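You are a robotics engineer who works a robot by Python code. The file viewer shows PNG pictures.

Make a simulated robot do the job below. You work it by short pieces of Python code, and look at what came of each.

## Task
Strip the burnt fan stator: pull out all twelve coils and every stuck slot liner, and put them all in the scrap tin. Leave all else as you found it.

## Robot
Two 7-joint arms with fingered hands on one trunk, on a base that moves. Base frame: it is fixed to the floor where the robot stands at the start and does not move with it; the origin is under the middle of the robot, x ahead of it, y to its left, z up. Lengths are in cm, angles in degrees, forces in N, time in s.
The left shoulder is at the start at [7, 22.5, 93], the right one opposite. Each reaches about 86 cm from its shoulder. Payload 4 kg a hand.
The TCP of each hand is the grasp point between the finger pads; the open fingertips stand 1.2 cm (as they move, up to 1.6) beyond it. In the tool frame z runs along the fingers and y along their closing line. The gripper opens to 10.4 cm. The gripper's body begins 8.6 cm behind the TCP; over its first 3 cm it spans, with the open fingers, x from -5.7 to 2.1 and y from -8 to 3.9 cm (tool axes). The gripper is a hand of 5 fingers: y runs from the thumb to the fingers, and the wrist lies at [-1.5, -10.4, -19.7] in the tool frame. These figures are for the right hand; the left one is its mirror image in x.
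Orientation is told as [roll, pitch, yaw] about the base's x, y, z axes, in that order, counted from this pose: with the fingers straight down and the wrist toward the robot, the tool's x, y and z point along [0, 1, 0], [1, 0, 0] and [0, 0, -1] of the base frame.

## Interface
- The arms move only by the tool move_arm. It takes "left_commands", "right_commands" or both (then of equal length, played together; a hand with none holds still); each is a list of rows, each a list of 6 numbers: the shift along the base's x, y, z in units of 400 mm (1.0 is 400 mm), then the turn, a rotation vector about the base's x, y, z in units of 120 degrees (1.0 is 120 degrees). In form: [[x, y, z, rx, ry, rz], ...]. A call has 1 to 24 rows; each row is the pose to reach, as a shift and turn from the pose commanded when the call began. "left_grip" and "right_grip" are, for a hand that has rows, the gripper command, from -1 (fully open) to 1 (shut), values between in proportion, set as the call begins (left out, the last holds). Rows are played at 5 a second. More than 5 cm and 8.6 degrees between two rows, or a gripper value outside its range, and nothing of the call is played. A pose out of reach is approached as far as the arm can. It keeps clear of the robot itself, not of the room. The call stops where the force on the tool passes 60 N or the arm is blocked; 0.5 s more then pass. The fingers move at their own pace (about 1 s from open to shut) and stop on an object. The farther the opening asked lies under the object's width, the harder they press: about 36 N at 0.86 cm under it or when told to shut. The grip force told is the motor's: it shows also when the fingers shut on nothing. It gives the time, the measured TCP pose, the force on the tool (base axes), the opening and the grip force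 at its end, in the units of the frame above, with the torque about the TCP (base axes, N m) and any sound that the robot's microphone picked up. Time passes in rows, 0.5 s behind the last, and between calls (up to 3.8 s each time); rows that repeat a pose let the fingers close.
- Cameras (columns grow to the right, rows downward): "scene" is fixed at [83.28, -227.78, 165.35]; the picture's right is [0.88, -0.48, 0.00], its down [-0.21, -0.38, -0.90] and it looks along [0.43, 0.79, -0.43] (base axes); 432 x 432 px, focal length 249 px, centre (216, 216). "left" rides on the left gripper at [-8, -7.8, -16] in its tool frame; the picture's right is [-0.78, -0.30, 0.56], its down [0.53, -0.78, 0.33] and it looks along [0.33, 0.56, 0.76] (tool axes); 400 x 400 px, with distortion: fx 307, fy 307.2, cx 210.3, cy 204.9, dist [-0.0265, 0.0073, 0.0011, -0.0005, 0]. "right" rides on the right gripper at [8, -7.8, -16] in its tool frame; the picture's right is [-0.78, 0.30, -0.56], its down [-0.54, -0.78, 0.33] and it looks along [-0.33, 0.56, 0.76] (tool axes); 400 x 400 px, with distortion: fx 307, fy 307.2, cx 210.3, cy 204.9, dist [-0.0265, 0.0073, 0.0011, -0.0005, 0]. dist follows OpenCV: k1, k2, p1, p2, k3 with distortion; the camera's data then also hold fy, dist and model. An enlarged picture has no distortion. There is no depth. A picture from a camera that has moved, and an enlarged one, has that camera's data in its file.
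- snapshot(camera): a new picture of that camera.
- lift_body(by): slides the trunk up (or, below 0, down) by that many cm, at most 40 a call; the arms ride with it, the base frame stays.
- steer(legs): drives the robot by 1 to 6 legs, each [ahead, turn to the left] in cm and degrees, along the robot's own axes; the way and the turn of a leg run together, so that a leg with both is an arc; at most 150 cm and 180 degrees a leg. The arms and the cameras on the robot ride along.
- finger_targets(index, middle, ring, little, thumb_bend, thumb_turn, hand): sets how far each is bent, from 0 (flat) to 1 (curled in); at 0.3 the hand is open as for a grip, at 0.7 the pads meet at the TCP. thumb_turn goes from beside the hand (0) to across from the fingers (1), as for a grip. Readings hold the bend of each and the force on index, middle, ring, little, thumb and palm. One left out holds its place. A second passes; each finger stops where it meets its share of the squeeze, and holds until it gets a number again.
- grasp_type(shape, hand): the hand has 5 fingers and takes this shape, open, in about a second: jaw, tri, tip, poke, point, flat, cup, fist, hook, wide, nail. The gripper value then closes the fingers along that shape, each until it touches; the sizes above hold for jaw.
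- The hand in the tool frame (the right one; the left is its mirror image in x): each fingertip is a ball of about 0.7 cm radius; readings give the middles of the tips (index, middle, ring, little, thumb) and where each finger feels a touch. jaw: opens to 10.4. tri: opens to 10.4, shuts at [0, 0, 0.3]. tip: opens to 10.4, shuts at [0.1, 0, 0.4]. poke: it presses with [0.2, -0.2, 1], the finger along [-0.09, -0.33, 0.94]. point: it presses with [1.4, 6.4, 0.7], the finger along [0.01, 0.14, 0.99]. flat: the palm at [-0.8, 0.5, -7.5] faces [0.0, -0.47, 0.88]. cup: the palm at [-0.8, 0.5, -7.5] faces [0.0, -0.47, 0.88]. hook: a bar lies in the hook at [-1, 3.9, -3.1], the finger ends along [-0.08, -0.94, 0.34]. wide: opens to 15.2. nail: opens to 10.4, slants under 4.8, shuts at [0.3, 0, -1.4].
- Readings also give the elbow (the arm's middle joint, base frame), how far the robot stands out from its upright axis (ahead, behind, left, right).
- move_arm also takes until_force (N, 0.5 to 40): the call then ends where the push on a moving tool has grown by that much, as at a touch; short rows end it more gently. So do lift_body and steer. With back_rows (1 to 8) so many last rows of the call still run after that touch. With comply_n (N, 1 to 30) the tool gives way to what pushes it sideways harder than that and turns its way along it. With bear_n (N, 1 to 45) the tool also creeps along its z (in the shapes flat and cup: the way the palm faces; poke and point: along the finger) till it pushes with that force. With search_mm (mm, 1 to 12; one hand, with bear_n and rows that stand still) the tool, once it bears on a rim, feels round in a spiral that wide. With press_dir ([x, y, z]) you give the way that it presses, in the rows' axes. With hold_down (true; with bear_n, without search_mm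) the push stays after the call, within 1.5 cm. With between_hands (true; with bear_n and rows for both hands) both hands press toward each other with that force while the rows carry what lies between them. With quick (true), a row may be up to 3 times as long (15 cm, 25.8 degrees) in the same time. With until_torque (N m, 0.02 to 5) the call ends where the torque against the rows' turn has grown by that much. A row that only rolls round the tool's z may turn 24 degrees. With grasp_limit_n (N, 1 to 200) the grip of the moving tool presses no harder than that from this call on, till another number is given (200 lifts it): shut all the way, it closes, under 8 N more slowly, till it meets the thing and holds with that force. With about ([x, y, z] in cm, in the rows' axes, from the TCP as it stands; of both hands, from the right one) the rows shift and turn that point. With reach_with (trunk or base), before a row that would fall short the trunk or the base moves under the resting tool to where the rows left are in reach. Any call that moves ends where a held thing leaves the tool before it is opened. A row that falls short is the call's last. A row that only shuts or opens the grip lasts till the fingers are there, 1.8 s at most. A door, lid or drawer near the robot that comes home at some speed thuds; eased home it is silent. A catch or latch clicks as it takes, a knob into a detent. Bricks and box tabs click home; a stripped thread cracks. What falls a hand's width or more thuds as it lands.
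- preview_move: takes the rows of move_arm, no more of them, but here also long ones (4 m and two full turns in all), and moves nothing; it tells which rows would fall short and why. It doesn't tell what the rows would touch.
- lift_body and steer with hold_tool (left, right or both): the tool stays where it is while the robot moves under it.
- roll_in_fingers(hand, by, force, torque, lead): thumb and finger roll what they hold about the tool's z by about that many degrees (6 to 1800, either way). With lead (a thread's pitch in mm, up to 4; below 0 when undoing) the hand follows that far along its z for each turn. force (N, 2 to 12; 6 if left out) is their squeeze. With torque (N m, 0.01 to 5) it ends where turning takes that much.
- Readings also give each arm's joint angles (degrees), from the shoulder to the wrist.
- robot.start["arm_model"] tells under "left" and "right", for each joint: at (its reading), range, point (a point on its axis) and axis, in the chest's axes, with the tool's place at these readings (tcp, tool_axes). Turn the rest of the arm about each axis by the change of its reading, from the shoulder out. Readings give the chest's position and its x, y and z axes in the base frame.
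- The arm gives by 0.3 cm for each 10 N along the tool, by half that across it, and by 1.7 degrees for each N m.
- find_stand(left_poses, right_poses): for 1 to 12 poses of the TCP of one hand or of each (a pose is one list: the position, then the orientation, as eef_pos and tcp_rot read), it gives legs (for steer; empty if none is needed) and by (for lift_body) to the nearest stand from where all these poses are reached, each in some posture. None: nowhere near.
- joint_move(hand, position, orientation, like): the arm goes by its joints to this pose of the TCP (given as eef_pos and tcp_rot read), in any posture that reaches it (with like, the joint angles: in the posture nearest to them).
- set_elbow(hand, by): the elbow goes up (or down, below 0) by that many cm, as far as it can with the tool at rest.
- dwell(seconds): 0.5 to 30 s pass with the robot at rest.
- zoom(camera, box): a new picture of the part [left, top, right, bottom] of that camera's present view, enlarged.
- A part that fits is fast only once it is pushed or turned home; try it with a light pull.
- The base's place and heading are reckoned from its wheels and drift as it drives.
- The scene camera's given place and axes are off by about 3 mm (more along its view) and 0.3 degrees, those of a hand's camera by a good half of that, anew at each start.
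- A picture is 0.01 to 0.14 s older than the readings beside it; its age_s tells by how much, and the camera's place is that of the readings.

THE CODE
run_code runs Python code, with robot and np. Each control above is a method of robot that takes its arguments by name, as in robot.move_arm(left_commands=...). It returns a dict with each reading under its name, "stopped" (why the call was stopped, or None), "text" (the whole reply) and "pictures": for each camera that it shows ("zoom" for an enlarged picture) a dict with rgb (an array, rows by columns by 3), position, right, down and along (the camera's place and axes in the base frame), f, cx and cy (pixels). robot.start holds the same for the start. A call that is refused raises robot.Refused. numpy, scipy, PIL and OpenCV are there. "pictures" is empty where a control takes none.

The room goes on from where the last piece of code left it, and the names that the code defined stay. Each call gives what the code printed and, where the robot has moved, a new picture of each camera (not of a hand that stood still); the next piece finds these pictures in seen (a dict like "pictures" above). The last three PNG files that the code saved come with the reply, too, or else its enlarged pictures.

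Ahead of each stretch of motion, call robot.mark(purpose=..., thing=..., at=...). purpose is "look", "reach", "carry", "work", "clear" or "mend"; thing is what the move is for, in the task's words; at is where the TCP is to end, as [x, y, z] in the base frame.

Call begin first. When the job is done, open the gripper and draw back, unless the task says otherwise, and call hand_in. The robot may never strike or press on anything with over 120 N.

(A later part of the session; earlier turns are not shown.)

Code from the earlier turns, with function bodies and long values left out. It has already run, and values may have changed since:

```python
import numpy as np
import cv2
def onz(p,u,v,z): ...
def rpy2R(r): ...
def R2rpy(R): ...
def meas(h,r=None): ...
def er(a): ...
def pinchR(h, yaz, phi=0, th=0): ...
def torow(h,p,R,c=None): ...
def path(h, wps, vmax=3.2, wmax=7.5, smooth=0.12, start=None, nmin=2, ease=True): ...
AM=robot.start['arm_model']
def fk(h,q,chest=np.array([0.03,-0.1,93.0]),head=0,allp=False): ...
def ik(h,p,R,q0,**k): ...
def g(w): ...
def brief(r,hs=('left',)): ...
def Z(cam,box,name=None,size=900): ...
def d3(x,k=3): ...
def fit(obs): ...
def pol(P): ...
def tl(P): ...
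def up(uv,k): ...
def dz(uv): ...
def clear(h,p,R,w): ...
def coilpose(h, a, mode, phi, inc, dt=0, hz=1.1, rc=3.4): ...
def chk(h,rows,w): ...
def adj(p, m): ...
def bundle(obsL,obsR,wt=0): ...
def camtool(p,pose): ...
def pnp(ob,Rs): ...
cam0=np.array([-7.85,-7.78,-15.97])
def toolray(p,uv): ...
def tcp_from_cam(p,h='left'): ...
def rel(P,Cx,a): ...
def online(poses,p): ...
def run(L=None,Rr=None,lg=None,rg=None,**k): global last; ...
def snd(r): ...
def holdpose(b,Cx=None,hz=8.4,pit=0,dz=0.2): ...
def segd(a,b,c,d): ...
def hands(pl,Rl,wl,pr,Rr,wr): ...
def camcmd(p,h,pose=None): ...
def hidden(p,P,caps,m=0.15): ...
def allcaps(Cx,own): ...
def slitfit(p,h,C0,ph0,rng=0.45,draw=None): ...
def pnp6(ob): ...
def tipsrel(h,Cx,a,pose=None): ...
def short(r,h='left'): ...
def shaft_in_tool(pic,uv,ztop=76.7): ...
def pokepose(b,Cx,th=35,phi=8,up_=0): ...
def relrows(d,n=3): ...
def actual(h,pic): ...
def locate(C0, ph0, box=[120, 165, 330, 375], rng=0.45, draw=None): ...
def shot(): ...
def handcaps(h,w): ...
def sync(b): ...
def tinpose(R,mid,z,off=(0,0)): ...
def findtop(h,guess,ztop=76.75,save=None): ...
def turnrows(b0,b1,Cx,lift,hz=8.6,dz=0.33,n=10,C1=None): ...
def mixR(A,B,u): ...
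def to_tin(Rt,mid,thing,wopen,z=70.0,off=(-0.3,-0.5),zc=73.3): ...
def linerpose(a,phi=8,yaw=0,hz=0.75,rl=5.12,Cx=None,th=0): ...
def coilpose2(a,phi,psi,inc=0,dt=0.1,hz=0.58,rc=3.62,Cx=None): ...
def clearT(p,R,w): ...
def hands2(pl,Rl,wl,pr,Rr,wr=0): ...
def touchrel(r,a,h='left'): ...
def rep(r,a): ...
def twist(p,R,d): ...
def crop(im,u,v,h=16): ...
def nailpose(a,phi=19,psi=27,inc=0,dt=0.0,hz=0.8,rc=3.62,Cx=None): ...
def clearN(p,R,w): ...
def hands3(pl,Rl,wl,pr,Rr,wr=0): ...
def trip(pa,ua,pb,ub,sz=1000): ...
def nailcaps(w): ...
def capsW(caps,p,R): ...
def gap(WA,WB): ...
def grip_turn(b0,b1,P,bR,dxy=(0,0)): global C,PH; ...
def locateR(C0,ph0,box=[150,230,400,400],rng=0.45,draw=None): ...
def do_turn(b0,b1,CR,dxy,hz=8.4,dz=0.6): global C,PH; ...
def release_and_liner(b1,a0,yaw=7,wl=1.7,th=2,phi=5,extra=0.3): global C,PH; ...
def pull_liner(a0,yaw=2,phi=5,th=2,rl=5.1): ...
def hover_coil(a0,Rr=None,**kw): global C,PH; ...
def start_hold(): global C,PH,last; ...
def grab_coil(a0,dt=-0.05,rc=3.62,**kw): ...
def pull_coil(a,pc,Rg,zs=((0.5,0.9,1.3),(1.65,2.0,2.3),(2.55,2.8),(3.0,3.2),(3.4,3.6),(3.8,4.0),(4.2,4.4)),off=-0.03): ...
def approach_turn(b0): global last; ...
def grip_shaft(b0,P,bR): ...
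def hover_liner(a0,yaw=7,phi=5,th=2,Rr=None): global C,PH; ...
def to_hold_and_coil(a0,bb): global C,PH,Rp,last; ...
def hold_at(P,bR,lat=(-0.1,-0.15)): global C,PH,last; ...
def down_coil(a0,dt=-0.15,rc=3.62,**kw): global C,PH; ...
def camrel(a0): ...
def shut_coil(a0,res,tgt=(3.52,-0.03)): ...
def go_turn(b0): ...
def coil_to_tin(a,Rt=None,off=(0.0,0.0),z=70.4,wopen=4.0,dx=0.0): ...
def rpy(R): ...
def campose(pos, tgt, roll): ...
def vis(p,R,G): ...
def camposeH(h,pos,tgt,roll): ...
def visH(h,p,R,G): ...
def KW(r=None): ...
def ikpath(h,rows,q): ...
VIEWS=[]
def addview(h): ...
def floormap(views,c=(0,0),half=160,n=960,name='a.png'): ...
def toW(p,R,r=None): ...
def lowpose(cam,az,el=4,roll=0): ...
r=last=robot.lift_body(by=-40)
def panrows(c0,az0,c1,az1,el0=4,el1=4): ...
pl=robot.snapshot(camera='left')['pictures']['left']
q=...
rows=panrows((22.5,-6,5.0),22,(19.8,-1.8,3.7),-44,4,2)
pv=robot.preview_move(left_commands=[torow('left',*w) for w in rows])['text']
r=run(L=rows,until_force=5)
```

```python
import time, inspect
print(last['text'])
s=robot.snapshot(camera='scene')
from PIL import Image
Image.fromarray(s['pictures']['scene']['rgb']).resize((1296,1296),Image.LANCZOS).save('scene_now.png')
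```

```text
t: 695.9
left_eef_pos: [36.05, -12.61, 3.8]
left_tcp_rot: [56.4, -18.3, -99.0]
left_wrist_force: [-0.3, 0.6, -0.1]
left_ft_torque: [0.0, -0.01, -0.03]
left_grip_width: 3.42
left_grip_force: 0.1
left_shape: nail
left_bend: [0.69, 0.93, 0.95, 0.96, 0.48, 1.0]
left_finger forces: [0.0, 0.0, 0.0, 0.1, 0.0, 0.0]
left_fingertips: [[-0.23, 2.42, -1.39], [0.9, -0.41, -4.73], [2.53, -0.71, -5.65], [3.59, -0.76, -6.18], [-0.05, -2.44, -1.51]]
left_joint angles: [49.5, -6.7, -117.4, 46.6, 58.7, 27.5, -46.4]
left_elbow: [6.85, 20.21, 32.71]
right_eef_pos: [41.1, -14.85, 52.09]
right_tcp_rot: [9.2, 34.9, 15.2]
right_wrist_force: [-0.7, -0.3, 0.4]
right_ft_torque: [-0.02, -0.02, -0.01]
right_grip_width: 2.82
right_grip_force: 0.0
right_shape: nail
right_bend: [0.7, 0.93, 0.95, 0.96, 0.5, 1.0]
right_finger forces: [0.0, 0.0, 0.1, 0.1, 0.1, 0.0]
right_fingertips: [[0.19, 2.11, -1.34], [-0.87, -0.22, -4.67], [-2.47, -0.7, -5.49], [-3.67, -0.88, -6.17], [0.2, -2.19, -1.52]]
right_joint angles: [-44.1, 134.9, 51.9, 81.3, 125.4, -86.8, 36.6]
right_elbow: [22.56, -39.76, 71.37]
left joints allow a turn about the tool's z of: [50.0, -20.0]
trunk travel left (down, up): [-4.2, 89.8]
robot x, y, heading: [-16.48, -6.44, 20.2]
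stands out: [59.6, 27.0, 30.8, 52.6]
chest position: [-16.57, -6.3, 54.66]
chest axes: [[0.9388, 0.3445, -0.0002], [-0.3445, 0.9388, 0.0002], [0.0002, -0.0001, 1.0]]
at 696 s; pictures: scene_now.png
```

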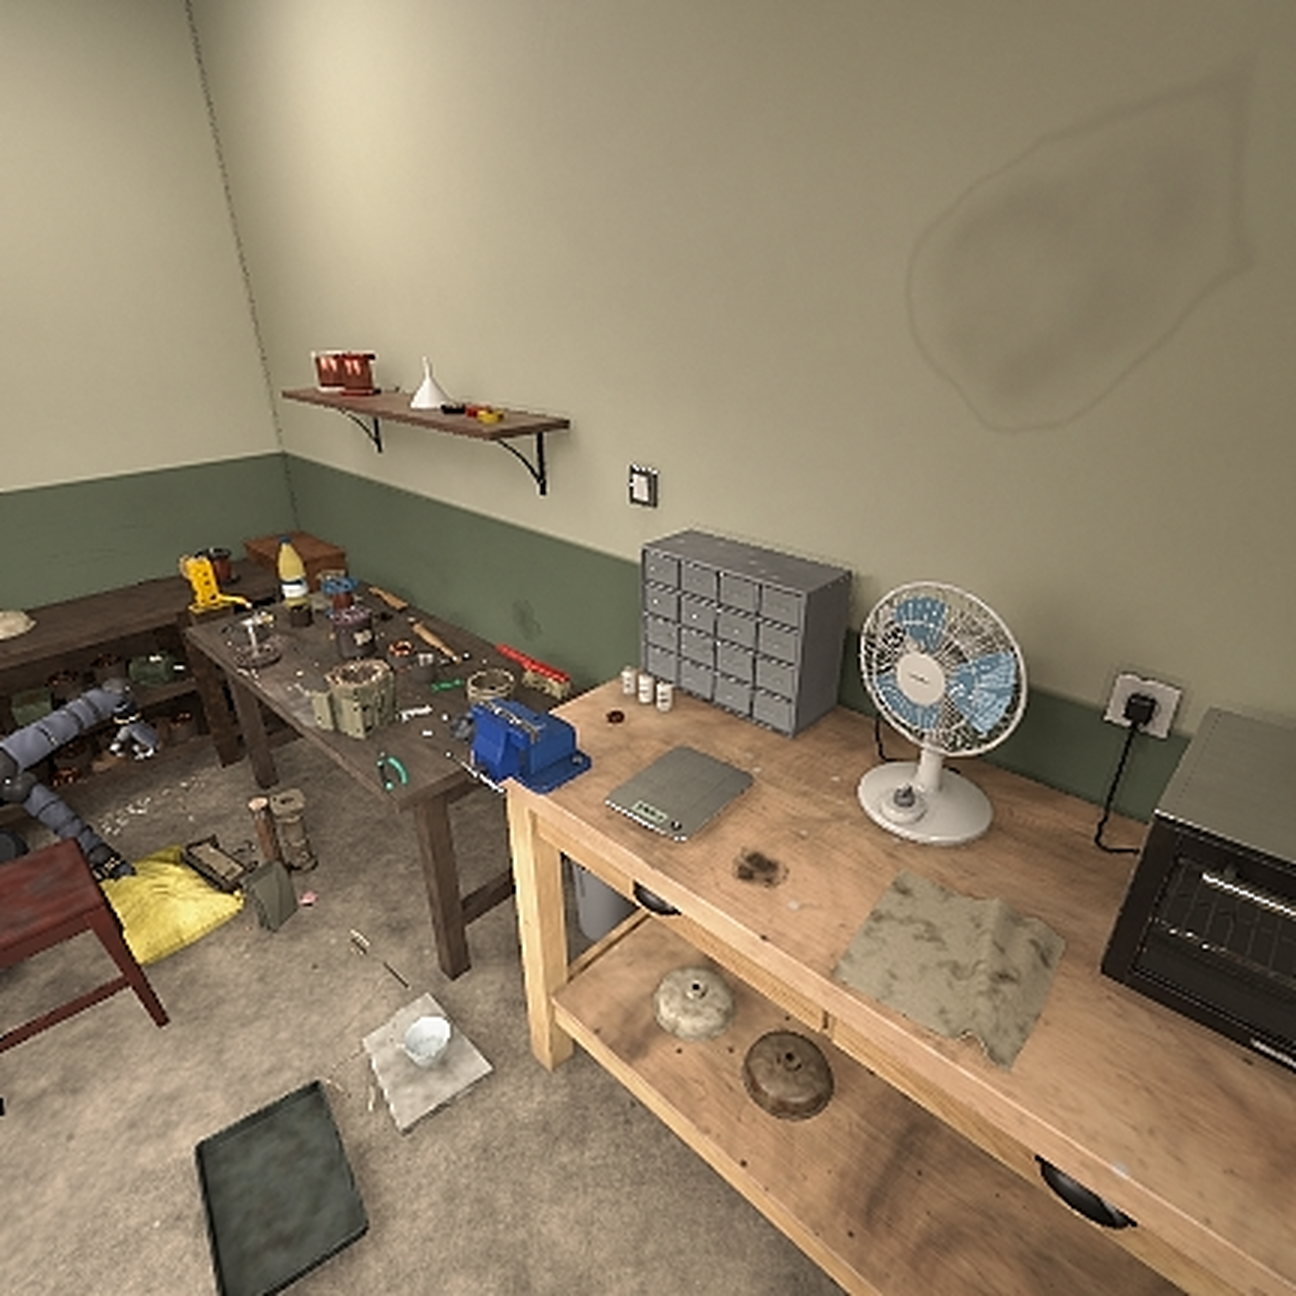

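```python
pl=Z('left',[0,0,400,400],'l.png');pr=Z('right',[0,0,400,400],'r.png')
ps=Z('scene',[0,190,110,300],'s.png',1000)
print(len(VIEWS))
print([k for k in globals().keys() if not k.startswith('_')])
```

```text
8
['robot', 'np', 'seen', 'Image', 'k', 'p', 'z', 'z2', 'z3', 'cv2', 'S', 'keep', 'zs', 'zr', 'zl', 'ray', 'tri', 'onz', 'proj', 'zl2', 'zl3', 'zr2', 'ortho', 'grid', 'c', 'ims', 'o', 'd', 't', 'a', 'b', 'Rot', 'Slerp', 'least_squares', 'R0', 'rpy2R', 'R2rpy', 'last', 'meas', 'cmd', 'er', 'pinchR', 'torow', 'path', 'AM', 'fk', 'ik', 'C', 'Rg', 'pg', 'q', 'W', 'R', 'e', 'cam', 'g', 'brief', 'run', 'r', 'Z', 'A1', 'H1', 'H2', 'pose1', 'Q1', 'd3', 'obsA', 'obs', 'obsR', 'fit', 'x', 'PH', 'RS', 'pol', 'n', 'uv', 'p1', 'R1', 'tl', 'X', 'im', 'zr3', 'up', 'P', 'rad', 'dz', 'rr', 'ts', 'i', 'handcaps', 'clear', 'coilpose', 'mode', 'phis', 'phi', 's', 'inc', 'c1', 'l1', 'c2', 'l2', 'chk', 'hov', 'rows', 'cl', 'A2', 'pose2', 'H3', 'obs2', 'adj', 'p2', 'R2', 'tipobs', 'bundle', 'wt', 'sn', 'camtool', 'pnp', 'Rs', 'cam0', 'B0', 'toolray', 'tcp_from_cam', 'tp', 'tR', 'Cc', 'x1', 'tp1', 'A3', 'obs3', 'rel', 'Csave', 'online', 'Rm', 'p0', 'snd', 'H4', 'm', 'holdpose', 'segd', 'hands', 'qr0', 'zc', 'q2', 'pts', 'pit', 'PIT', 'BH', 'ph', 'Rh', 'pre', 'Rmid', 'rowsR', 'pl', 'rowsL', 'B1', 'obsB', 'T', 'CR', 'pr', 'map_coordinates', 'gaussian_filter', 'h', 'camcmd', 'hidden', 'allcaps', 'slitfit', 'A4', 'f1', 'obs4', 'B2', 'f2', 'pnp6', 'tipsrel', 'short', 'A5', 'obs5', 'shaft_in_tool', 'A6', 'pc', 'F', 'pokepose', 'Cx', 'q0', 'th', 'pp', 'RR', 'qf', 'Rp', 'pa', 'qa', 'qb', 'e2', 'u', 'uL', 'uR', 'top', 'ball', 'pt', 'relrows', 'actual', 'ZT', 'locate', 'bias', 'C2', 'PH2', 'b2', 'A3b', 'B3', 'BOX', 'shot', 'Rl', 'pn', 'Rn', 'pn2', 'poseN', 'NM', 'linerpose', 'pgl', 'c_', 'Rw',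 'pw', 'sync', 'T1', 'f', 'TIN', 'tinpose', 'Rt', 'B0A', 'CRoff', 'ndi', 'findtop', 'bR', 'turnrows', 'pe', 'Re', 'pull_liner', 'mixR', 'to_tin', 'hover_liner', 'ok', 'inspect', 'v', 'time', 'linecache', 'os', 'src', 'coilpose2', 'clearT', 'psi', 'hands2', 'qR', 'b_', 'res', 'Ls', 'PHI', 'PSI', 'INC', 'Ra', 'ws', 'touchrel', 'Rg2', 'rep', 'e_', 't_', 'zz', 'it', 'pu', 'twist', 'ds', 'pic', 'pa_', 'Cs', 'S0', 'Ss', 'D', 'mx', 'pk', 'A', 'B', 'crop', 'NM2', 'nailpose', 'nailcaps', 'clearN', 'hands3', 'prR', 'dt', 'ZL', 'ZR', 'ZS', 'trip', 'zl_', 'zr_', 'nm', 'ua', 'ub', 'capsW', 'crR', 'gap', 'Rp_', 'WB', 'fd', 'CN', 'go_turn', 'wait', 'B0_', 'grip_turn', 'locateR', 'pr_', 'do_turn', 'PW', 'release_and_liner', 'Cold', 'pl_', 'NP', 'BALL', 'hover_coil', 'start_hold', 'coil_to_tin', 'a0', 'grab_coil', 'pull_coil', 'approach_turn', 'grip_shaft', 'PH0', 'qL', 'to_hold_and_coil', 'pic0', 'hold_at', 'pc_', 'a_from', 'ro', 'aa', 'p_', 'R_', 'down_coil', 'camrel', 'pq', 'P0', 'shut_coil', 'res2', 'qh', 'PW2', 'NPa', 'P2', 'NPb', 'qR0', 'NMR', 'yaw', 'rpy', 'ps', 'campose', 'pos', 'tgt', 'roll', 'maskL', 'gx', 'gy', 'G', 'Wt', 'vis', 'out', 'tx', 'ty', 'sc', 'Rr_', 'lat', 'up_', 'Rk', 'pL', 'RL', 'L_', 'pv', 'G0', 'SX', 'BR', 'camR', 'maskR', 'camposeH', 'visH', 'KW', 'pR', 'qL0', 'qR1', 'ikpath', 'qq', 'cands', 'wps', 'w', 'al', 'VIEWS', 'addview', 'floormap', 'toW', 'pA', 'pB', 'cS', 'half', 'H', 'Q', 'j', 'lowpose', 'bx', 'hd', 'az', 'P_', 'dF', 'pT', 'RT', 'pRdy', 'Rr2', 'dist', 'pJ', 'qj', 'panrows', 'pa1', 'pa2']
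at 696 s; pictures: l.png, r.png, s.png
```

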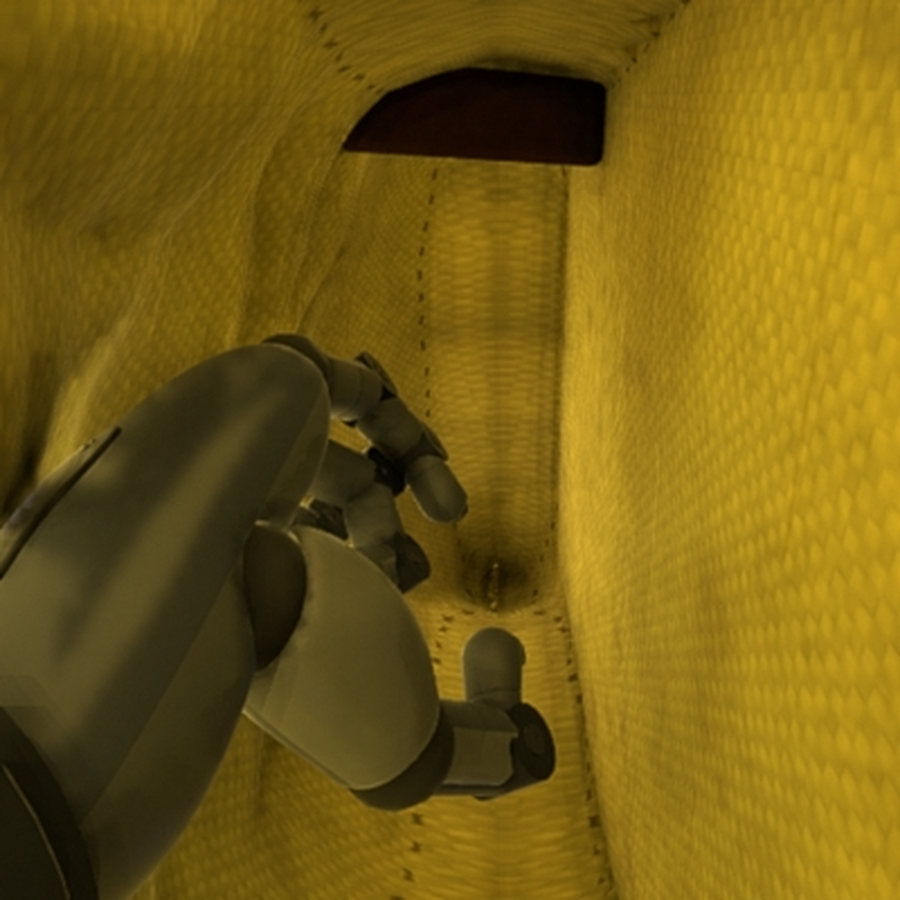

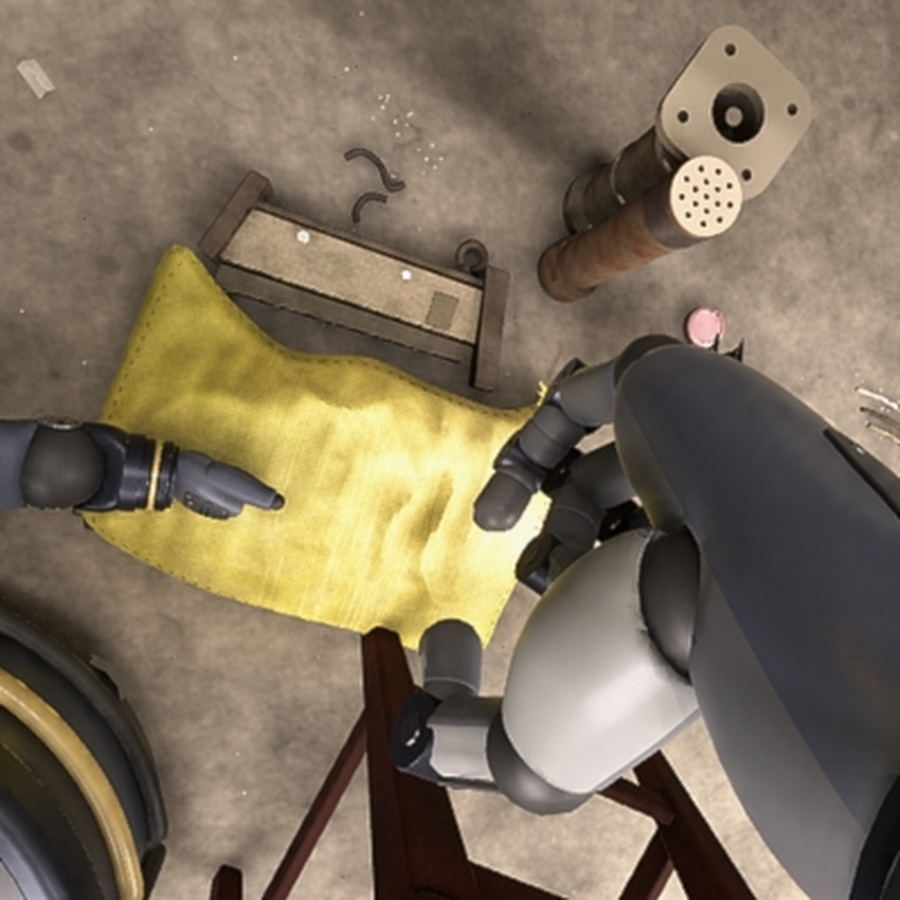

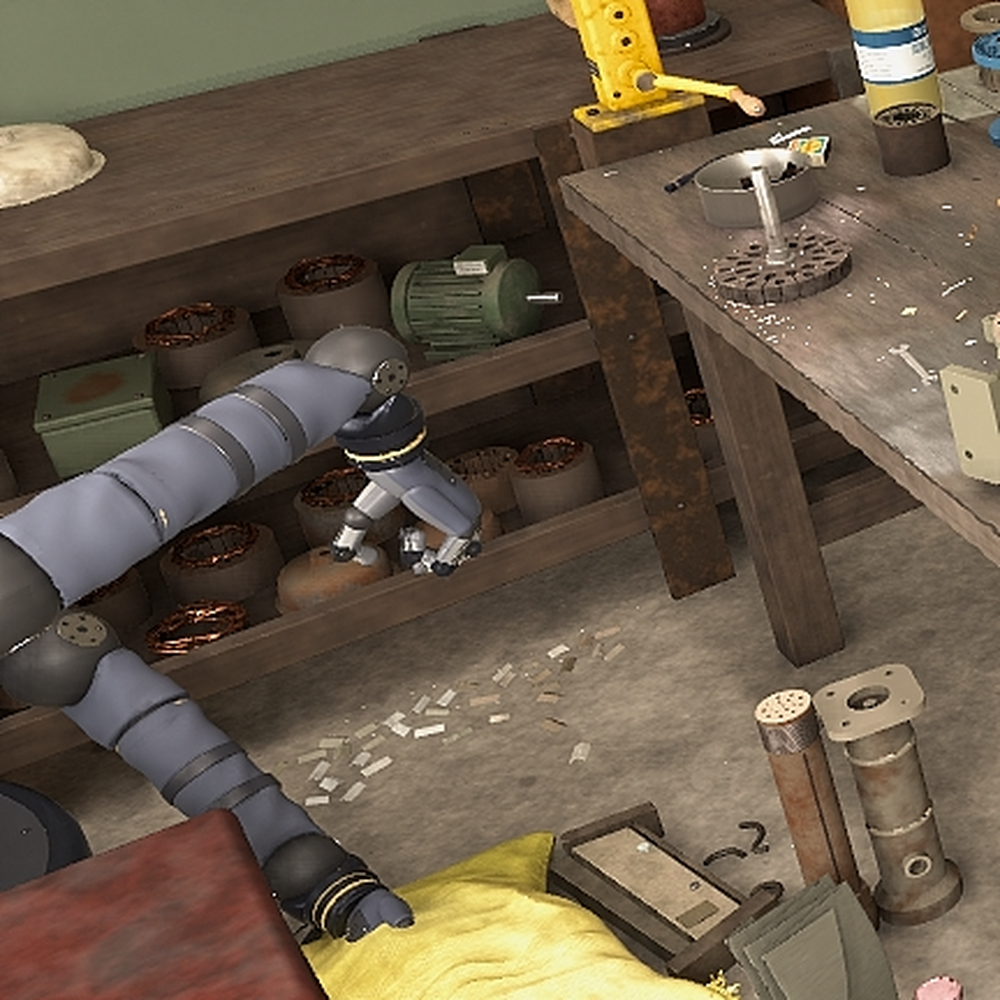

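```python
p1=Z('right',[80,50,240,210],'a.png',1000)
p2=Z('scene',[55,270,110,325],'b.png',900)
s0=robot.start['pictures']['scene']['rgb'];s1=robot.snapshot(camera='scene')['pictures']['scene']['rgb']
a=np.hstack([s0[255:335,30:120],s1[255:335,30:120]]);Image.fromarray(a).resize((1620,720),Image.BICUBIC).save('c.png')
for k_ in ['z','z2','z3','zs','S','S0','Ss','ZS','ps']:
    v_=globals()[k_]
    if isinstance(v_,dict) and 'rgb' in v_: print(k_,v_['rgb'].shape,np.round(v_['position'],1),round(v_['f']),round(v_['cx']),round(v_['cy']))
    else: print(k_,type(v_))
```

```text
z <class 'numpy.float64'>
z2 <class 'dict'>
z3 <class 'dict'>
zs <class 'numpy.ndarray'>
S (432, 432, 3) [  83.3 -227.8  165.4] 249 216 216
S0 <class 'numpy.ndarray'>
Ss <class 'numpy.ndarray'>
ZS <class 'tuple'>
ps (432, 432, 3) [  83.3 -227.8  165.4] 977 848 102
at 696 s; pictures: a.png, b.png, c.png
```

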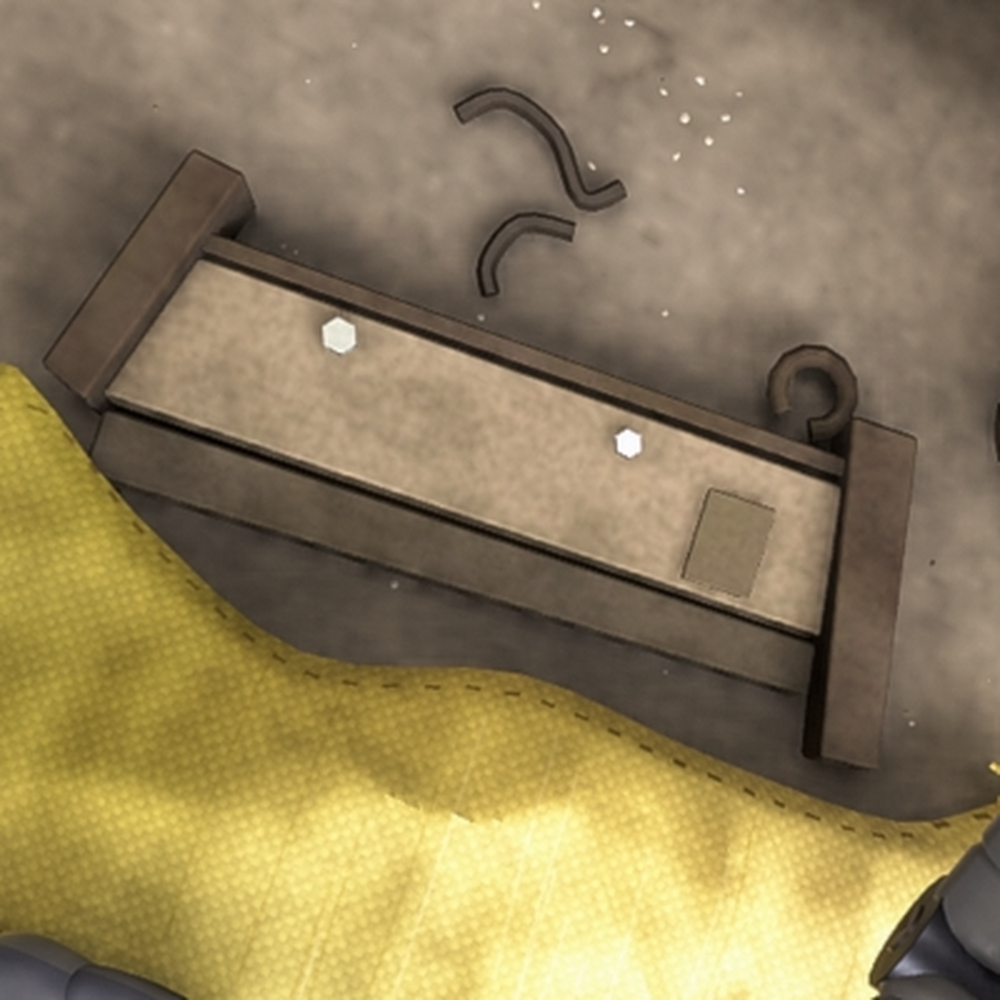

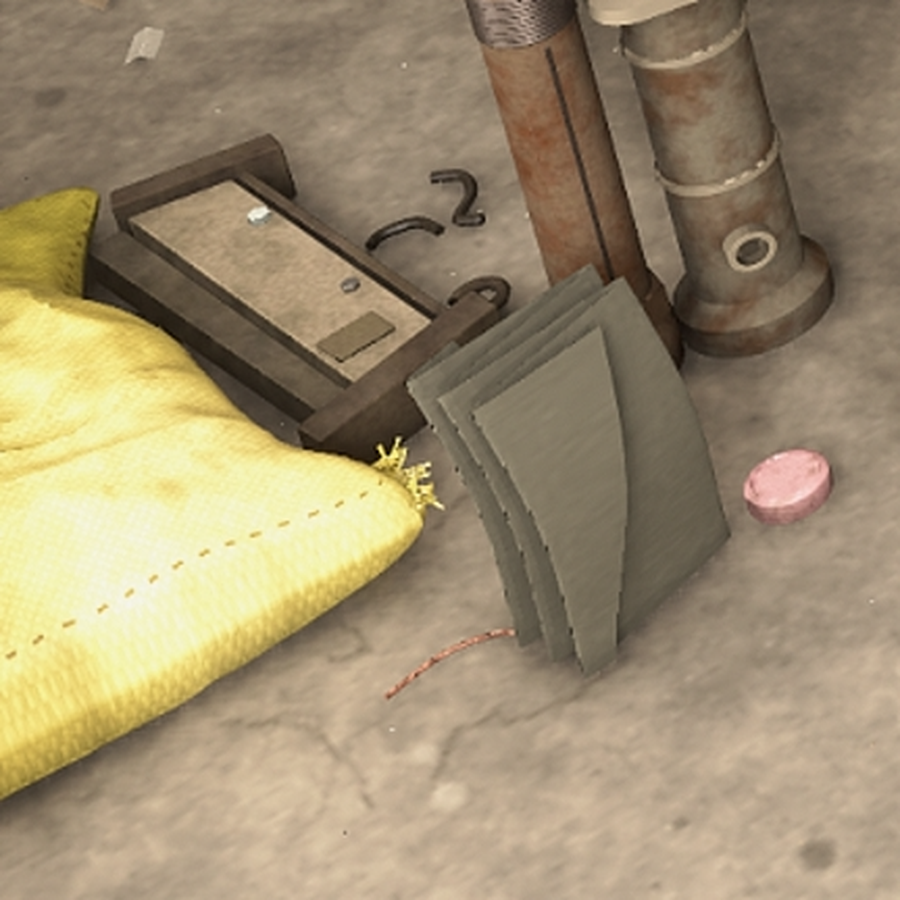

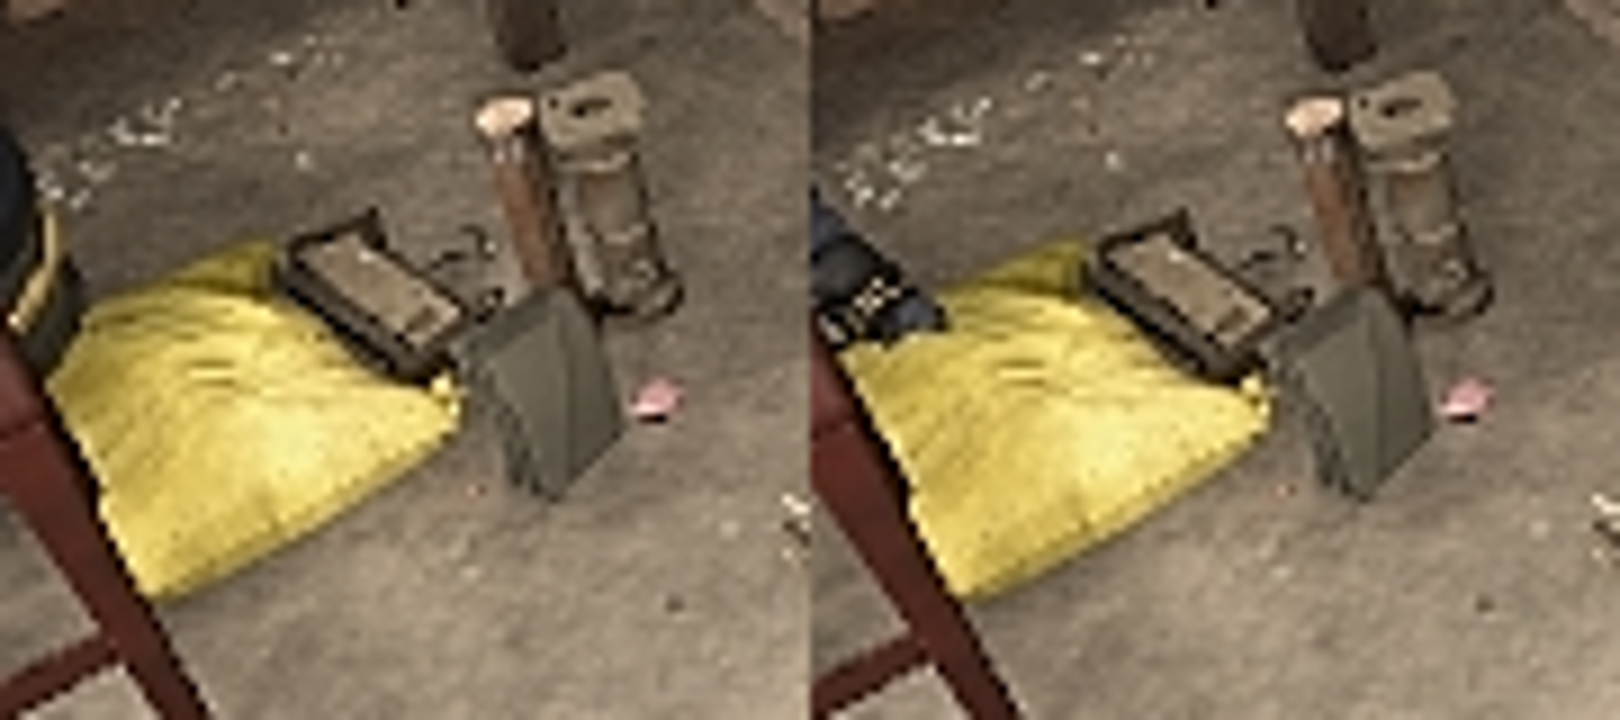

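```python
def onplane(p,uv,p0,nrm):
    d=np.array(p['right'])*(uv[0]-p['cx'])/p['f']+np.array(p['down'])*(uv[1]-p['cy'])/p['f']+np.array(p['along']);o=np.array(p['position'])
    return o+d*((np.array(p0)-o)@nrm)/(d@nrm)
tF=np.array([88,29,0.]);tF/=np.linalg.norm(tF);nF=np.array([-tF[1],tF[0],0])
for uv in [(400,630),(400,595),(600,548),(600,510),(500,385),(500,345),(300,250),(300,205),(50,770)]:
    print(uv,onplane(ps,np.array(uv)*0.432,(-31,31,0),nF).round(1))
```

```text
(400, 630) [27.3 50.2  9.9]
(400, 595) [28.4 50.6 14.3]
(600, 548) [48.  57.  10.8]
(600, 510) [49.1 57.4 15.7]
(500, 385) [43.5 55.5 35.6]
(500, 345) [44.6 55.9 40.4]
(300, 250) [30.3 51.2 58.1]
(300, 205) [31.6 51.6 63. ]
(50, 770) [-4.1 39.9  9.1]
at 696 s; pictures: none, as the robot has not moved
```

```python
qL=np.array(last['left_joint angles'],float)
print(np.array(AM['left']['range']))
caps=nailcaps(3.4)
def handpts(p,R):
    P=[R@a+p for a,b,r_ in caps]+[R@b+p for a,b,r_ in caps];rr_=[c[2] for c in caps]*2
    P+= [R@cam0+p,R@np.array([1.5,-10.4,-19.7])+p];rr_+=[2.0,4.5]
    return np.array(P),np.array(rr_)
def dshelf(P): return (P[:,0]+31)*0.313-(P[:,1]-31)*0.95
bx_,by_,_=last['robot x, y, heading']
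for az in (0,30,60,80,100,120,140):
    best=[]
    for cx_ in (5,15,25,32):
        for cy_ in (5,12,20):
            for roll in (0,-30,-60,30):
                cz={0:4,-30:7,-60:10,30:7}[roll]
                p_,R_=lowpose((cx_,cy_,cz),az,0,roll);P_,r_=handpts(p_,R_)
                if (dshelf(P_)-r_).min()<4 or (np.hypot(P_[:,0]-bx_,P_[:,1]-by_)-r_).min()<29: continue
                q_,e_=ik('left',p_,R_,qL,**KW())
                if e_<0.5: best.append((np.abs(q_-qL).max().round(),cx_,cy_,cz,roll,(P_[:,2]-r_).min().round(1),(dshelf(P_)-r_).min().round(),q_.round().tolist()))
    best.sort();print(az,len(best))
    for b in best[:4]:print('   ',b)
```

```text
[[ -66.  170.]
 [ -23.  147.]
 [-147.  147.]
 [   2.  144.]
 [-164.  164.]
 [-115.  115.]
 [-172.  172.]]
0 32
    (np.float64(22.0), 25, 12, 7, -30, np.float64(1.8), np.float64(22.0), [46.0, 13.0, -97.0, 48.0, 80.0, 33.0, -37.0])
    (np.float64(26.0), 15, 5, 10, -60, np.float64(2.8), np.float64(24.0), [36.0, 19.0, -96.0, 68.0, 84.0, 47.0, -27.0])
    (np.float64(26.0), 25, 20, 7, -30, np.float64(1.8), np.float64(14.0), [50.0, 17.0, -105.0, 42.0, 74.0, 38.0, -21.0])
    (np.float64(27.0), 25, 5, 7, -30, np.float64(1.8), np.float64(29.0), [42.0, 7.0, -92.0, 49.0, 86.0, 31.0, -50.0])
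30 35
    (np.float64(36.0), 25, 20, 10, -60, np.float64(2.8), np.float64(14.0), [37.0, 23.0, -82.0, 52.0, 95.0, 50.0, -25.0])
    (np.float64(36.0), 32, 12, 10, -60, np.float64(2.8), np.float64(23.0), [41.0, 3.0, -82.0, 29.0, 92.0, 48.0, -22.0])
    (np.float64(38.0), 32, 5, 10, -60, np.float64(2.8), np.float64(30.0), [38.0, -4.0, -79.0, 28.0, 93.0, 50.0, -29.0])
    (np.float64(39.0), 25, 12, 10, -60, np.float64(2.8), np.float64(21.0), [33.0, 17.0, -80.0, 56.0, 98.0, 52.0, -37.0])
60 29
    (np.float64(52.0), 25, 12, 10, -60, np.float64(2.8), np.float64(17.0), [21.0, 16.0, -65.0, 64.0, 107.0, 73.0, -57.0])
    (np.float64(52.0), 25, 20, 10, -60, np.float64(2.8), np.float64(10.0), [25.0, 23.0, -67.0, 63.0, 111.0, 69.0, -50.0])
    (np.float64(52.0), 32, 20, 10, -60, np.float64(2.8), np.float64(12.0), [33.0, 12.0, -65.0, 43.0, 108.0, 62.0, -45.0])
    (np.float64(53.0), 25, 5, 10, -60, np.float64(2.8), np.float64(24.0), [19.0, 7.0, -64.0, 62.0, 103.0, 76.0, -60.0])
80 28
    (np.float64(61.0), 25, 12, 7, -30, np.float64(1.8), np.float64(16.0), [17.0, 12.0, -58.0, 70.0, 119.0, 88.0, -95.0])
    (np.float64(61.0), 32, 5, 10, -60, np.float64(2.8), np.float64(24.0), [24.0, -7.0, -56.0, 42.0, 104.0, 88.0, -58.0])
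    (np.float64(62.0), 25, 20, 10, -60, np.float64(2.8), np.float64(8.0), [17.0, 18.0, -55.0, 66.0, 111.0, 83.0, -59.0])
    (np.float64(62.0), 32, 12, 7, -30, np.float64(1.8), np.float64(18.0), [25.0, 2.0, -55.0, 52.0, 119.0, 82.0, -92.0])
100 26
    (np.float64(71.0), 25, 20, 7, -30, np.float64(1.8), np.float64(7.0), [13.0, 12.0, -46.0, 70.0, 119.0, 97.0, -94.0])
    (np.float64(71.0), 32, 12, 4, 0, np.float64(1.7), np.float64(17.0), [29.0, -8.0, -46.0, 40.0, 127.0, 97.0, -117.0])
    (np.float64(71.0), 32, 12, 7, -30, np.float64(1.8), np.float64(17.0), [22.0, -5.0, -46.0, 49.0, 115.0, 98.0, -91.0])
    (np.float64(71.0), 32, 20, 7, -30, np.float64(1.8), np.float64(9.0), [24.0, 4.0, -46.0, 51.0, 121.0, 93.0, -91.0])
120 24
    (np.float64(80.0), 32, 20, 4, 0, np.float64(1.7), np.float64(10.0), [30.0, -5.0, -37.0, 37.0, 132.0, 106.0, -112.0])
    (np.float64(80.0), 32, 20, 7, -30, np.float64(1.8), np.float64(10.0), [24.0, -4.0, -37.0, 46.0, 118.0, 108.0, -88.0])
    (np.float64(83.0), 32, 12, 4, 0, np.float64(1.7), np.float64(17.0), [30.0, -14.0, -37.0, 32.0, 129.0, 111.0, -108.0])
    (np.float64(83.0), 32, 20, 10, -60, np.float64(2.8), np.float64(10.0), [24.0, -5.0, -39.0, 39.0, 111.0, 111.0, -57.0])
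140 14
    (np.float64(125.0), 25, 5, 7, 30, np.float64(4.7), np.float64(24.0), [69.0, -15.0, -146.0, 55.0, -66.0, 108.0, -78.0])
    (np.float64(130.0), 25, 12, 7, 30, np.float64(4.7), np.float64(17.0), [71.0, -6.0, -146.0, 60.0, -72.0, 105.0, -81.0])
    (np.float64(136.0), 32, 12, 7, 30, np.float64(4.7), np.float64(19.0), [63.0, -14.0, -146.0, 29.0, -78.0, 113.0, -99.0])
    (np.float64(137.0), 25, 20, 7, 30, np.float64(4.7), np.float64(9.0), [73.0, 2.0, -146.0, 61.0, -79.0, 103.0, -86.0])
at 696 s; pictures: none, as the robot has not moved
```

```python
w1=lowpose((17.5,6,11),-32,2,0);w2=lowpose((16,17,4.0),-12,2,0)
rows=path('left',[w1,w2],vmax=3.0)
print(len(rows),ikpath('left',rows,qL))
print(min((handpts(*w)[0][:,2]-handpts(*w)[1]).min() for w in rows), min((np.hypot(handpts(*w)[0][:,0]-bx_,handpts(*w)[0][:,1]-by_)-handpts(*w)[1]).min() for w in rows))
print(robot.preview_move(left_commands=[torow('left',*w) for w in rows])['text'])
```

```text
13 (array([ 31.0458659 ,  27.48465906, -77.06827527,  71.97373393,
        66.53815939,  17.35881563, -75.31465645]), np.float64(0.0011326079775032622))
1.6912153332735658 33.000141985133176
every row is in reach
left fingertips at the last pose, as now bent (base frame): [[35.1, 14.0, 5.5], [31.8, 16.4, 7.2], [31.6, 17.2, 8.8], [31.5, 17.7, 10.0], [33.3, 18.3, 4.1]]
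at 696 s; pictures: scene
```

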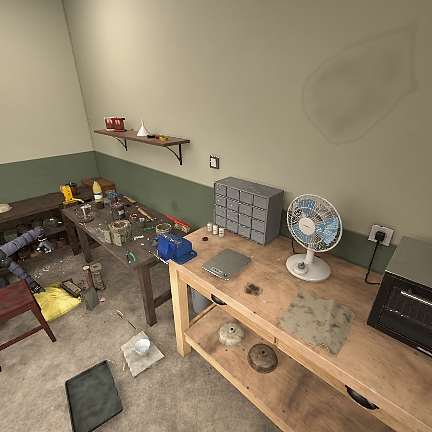

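```python
robot.mark(purpose='look',thing='dropped coil: floor along the sack and under the bench',at=[float(v) for v in w2[0]])
r=run(L=rows);print(r['stopped'],r['left_eef_pos'],r['left_wrist_force'],r['left_joint angles'])
def ZU(box,name,size=1000,gain=1.0,cam='left'):
    p=Z(cam,box);im=np.clip(255*(p['rgb']/255.)**(1/gain),0,255).astype(np.uint8)
    im=np.rot90(im,-1) if cam=='left' else im
    Image.fromarray(np.ascontiguousarray(im)).resize((size,size),Image.LANCZOS).save(name);return p
v1=ZU([0,0,400,400],'a.png',gain=1.3);v1a=ZU([160,0,320,160],'b.png',gain=1.5);v1b=ZU([160,130,320,290],'c.png',gain=1.5)
```

```text
None [35.41, 16.43, 4.18] [0.5, -0.2, -0.2] [29.1, 27.2, -73.3, 72.0, 60.0, 15.4, -71.0]
at 699 s; pictures: scene, left, a.png, b.png, c.png
```

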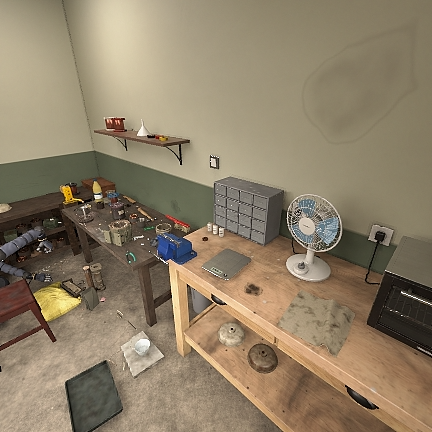

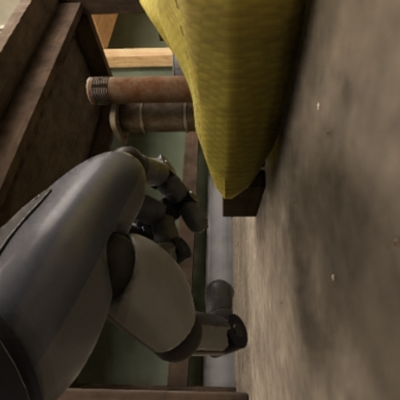

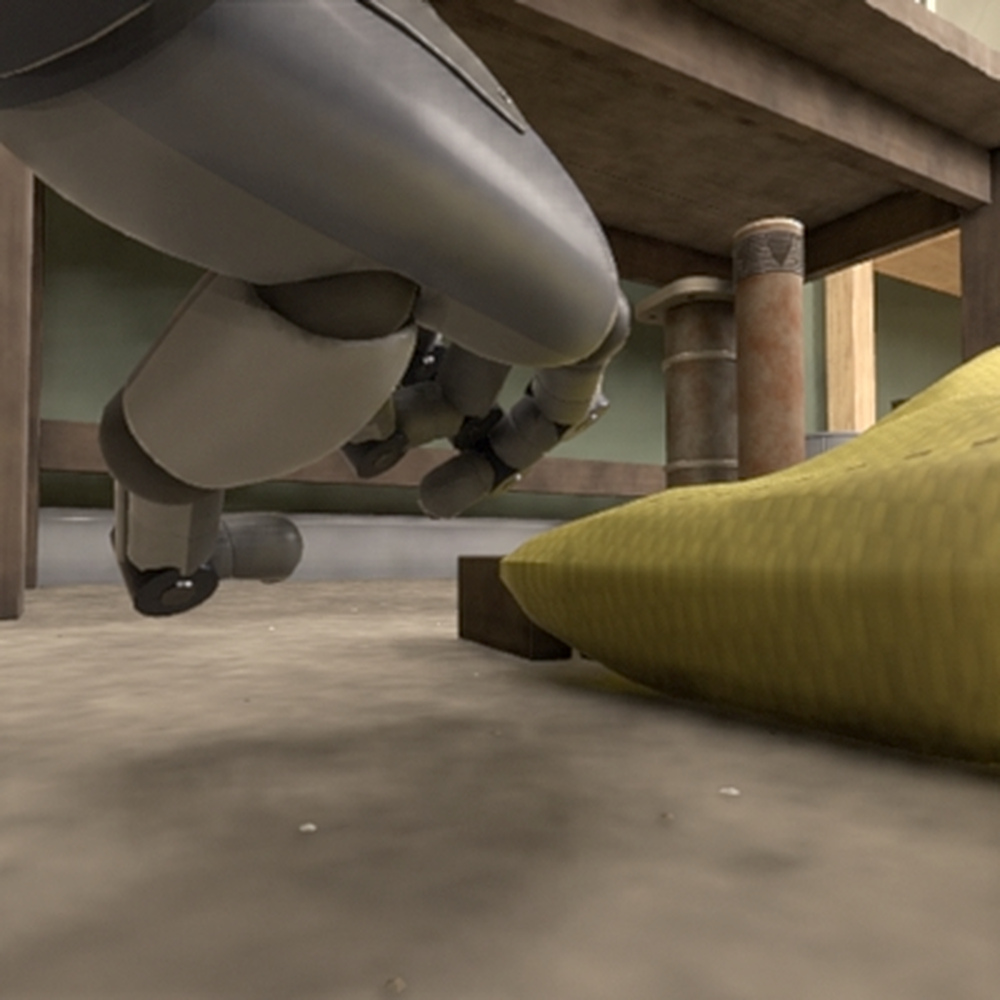

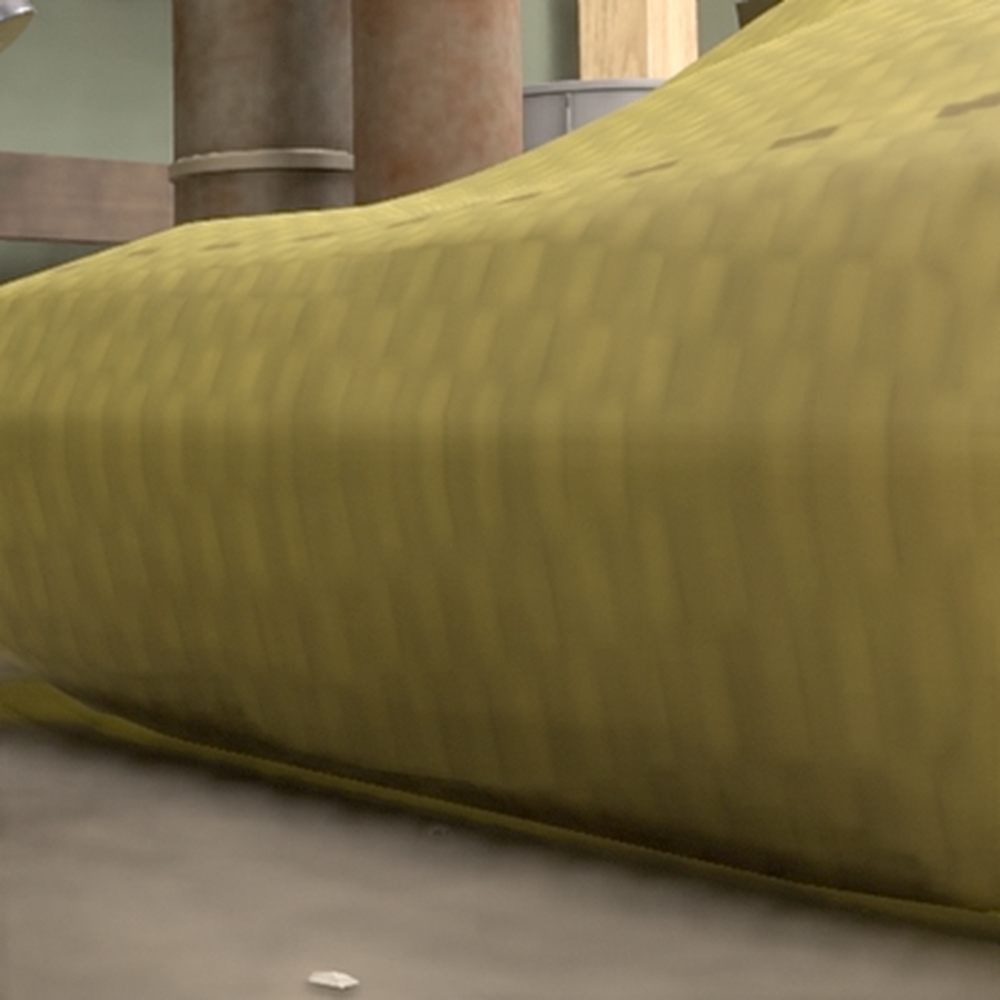

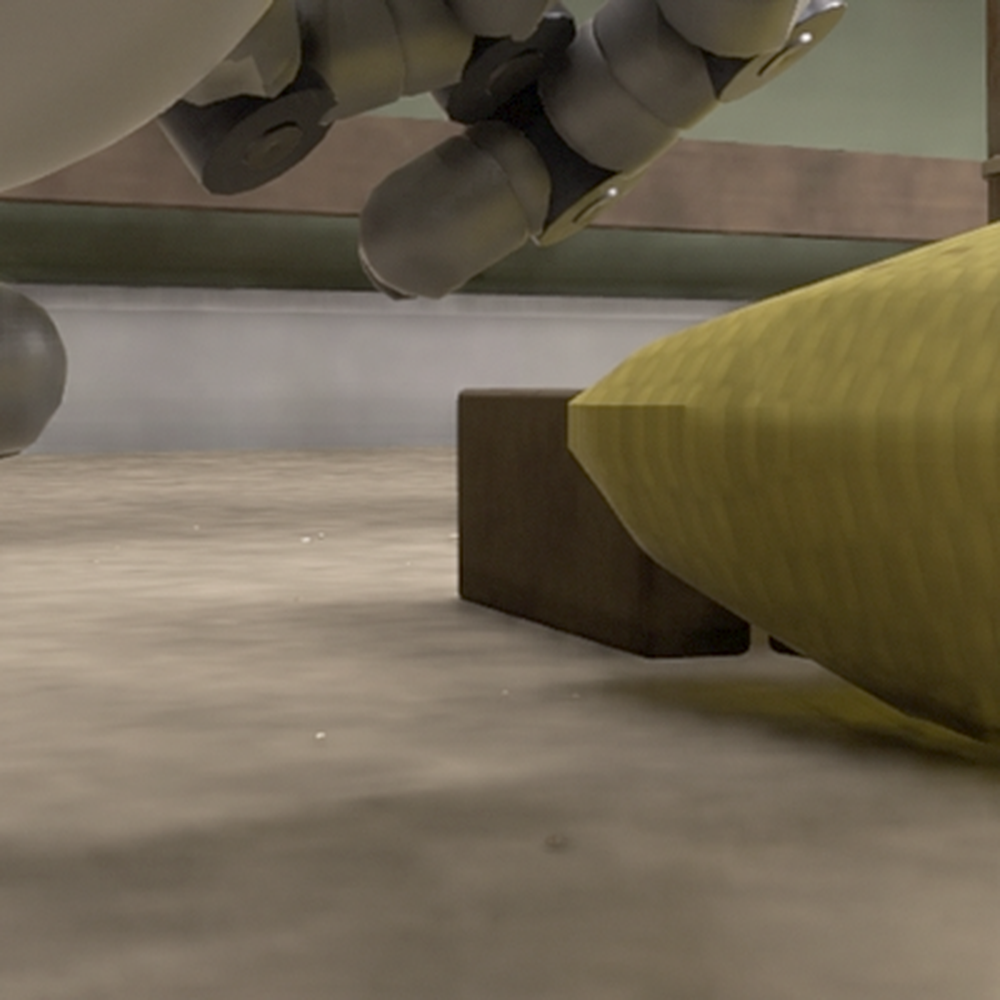

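```python
qL=np.array(last['left_joint angles'],float)
def chk(rows,q):
    H_=[handpts(*w) for w in rows];bx_,by_,_=last['robot x, y, heading']
    q2,e=ikpath('left',rows,q)
    print('n',len(rows),'q',q2.round(),'err',round(e,2),'floor',min((P[:,2]-r_).min() for P,r_ in H_).round(1),'base',min((np.hypot(P[:,0]-bx_,P[:,1]-by_)-r_).min() for P,r_ in H_).round(1),'shelf',min((dshelf(P)-r_).min() for P,r_ in H_).round(1))
    return q2
w3=lowpose((27,16,5),45,9,0);w4=lowpose((28,16,5),100,9,0)
rows=path('left',[w3]);q3=chk(rows,qL)
rows2=path('left',[w4],start=w3);chk(rows2,q3)
pv=robot.preview_move(left_commands=[torow('left',*w) for w in rows])['text'];print(pv)
if pv.startswith('every row'):
    robot.mark(purpose='look',thing='dropped coil: floor under the shelf',at=[float(v) for v in w3[0]])
    r=run(L=rows);print(r['stopped'],r['left_eef_pos'],r['left_wrist_force'],r['left_joint angles'])
    v2=ZU([0,0,400,400],'a.png',gain=1.5)
    def strip(name,u0=225,w=100,gain=1.8,cam='left'):
        T=[];PS=[]
        for v0 in range(0,400,w):
            p=Z(cam,[u0,v0,u0+w,v0+w]);PS.append(p)
            im=np.clip(255*(p['rgb']/255.)**(1/gain),0,255).astype(np.uint8);T.append(cv2.resize(np.ascontiguousarray(np.rot90(im,-1)),(700,700),interpolation=cv2.INTER_CUBIC))
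        T=T[::-1];Image.fromarray(np.vstack([np.hstack(T[:2]),np.hstack(T[2:])])).save(name);return PS
    s2=strip('b.png')
```

```text
n 10 q [  11.  -14.   -2.   63.   55.   23. -120.] err 0.0 floor 1.7 base 36.9 shelf 17.9
n 9 q [  12.  -22.    2.   57.   69.   77. -128.] err 0.0 floor 2.7 base 37.8 shelf 12.6
every row is in reach
left fingertips at the last pose, as now bent (base frame): [[39.7, 30.1, 8.8], [35.8, 28.5, 10.1], [34.8, 28.6, 11.6], [34.3, 28.7, 12.8], [35.3, 31.0, 7.1]]
stopped in row 1 (left hand): the arm was blocked (forearm on something outside); the commanded pose is now the measured one [35.53, 16.05, 4.12] [0.6, -0.2, -0.4] [33.2, 27.7, -81.0, 71.7, 70.5, 19.3, -76.3]
at 700 s; pictures: scene, left, a.png, b.png
```

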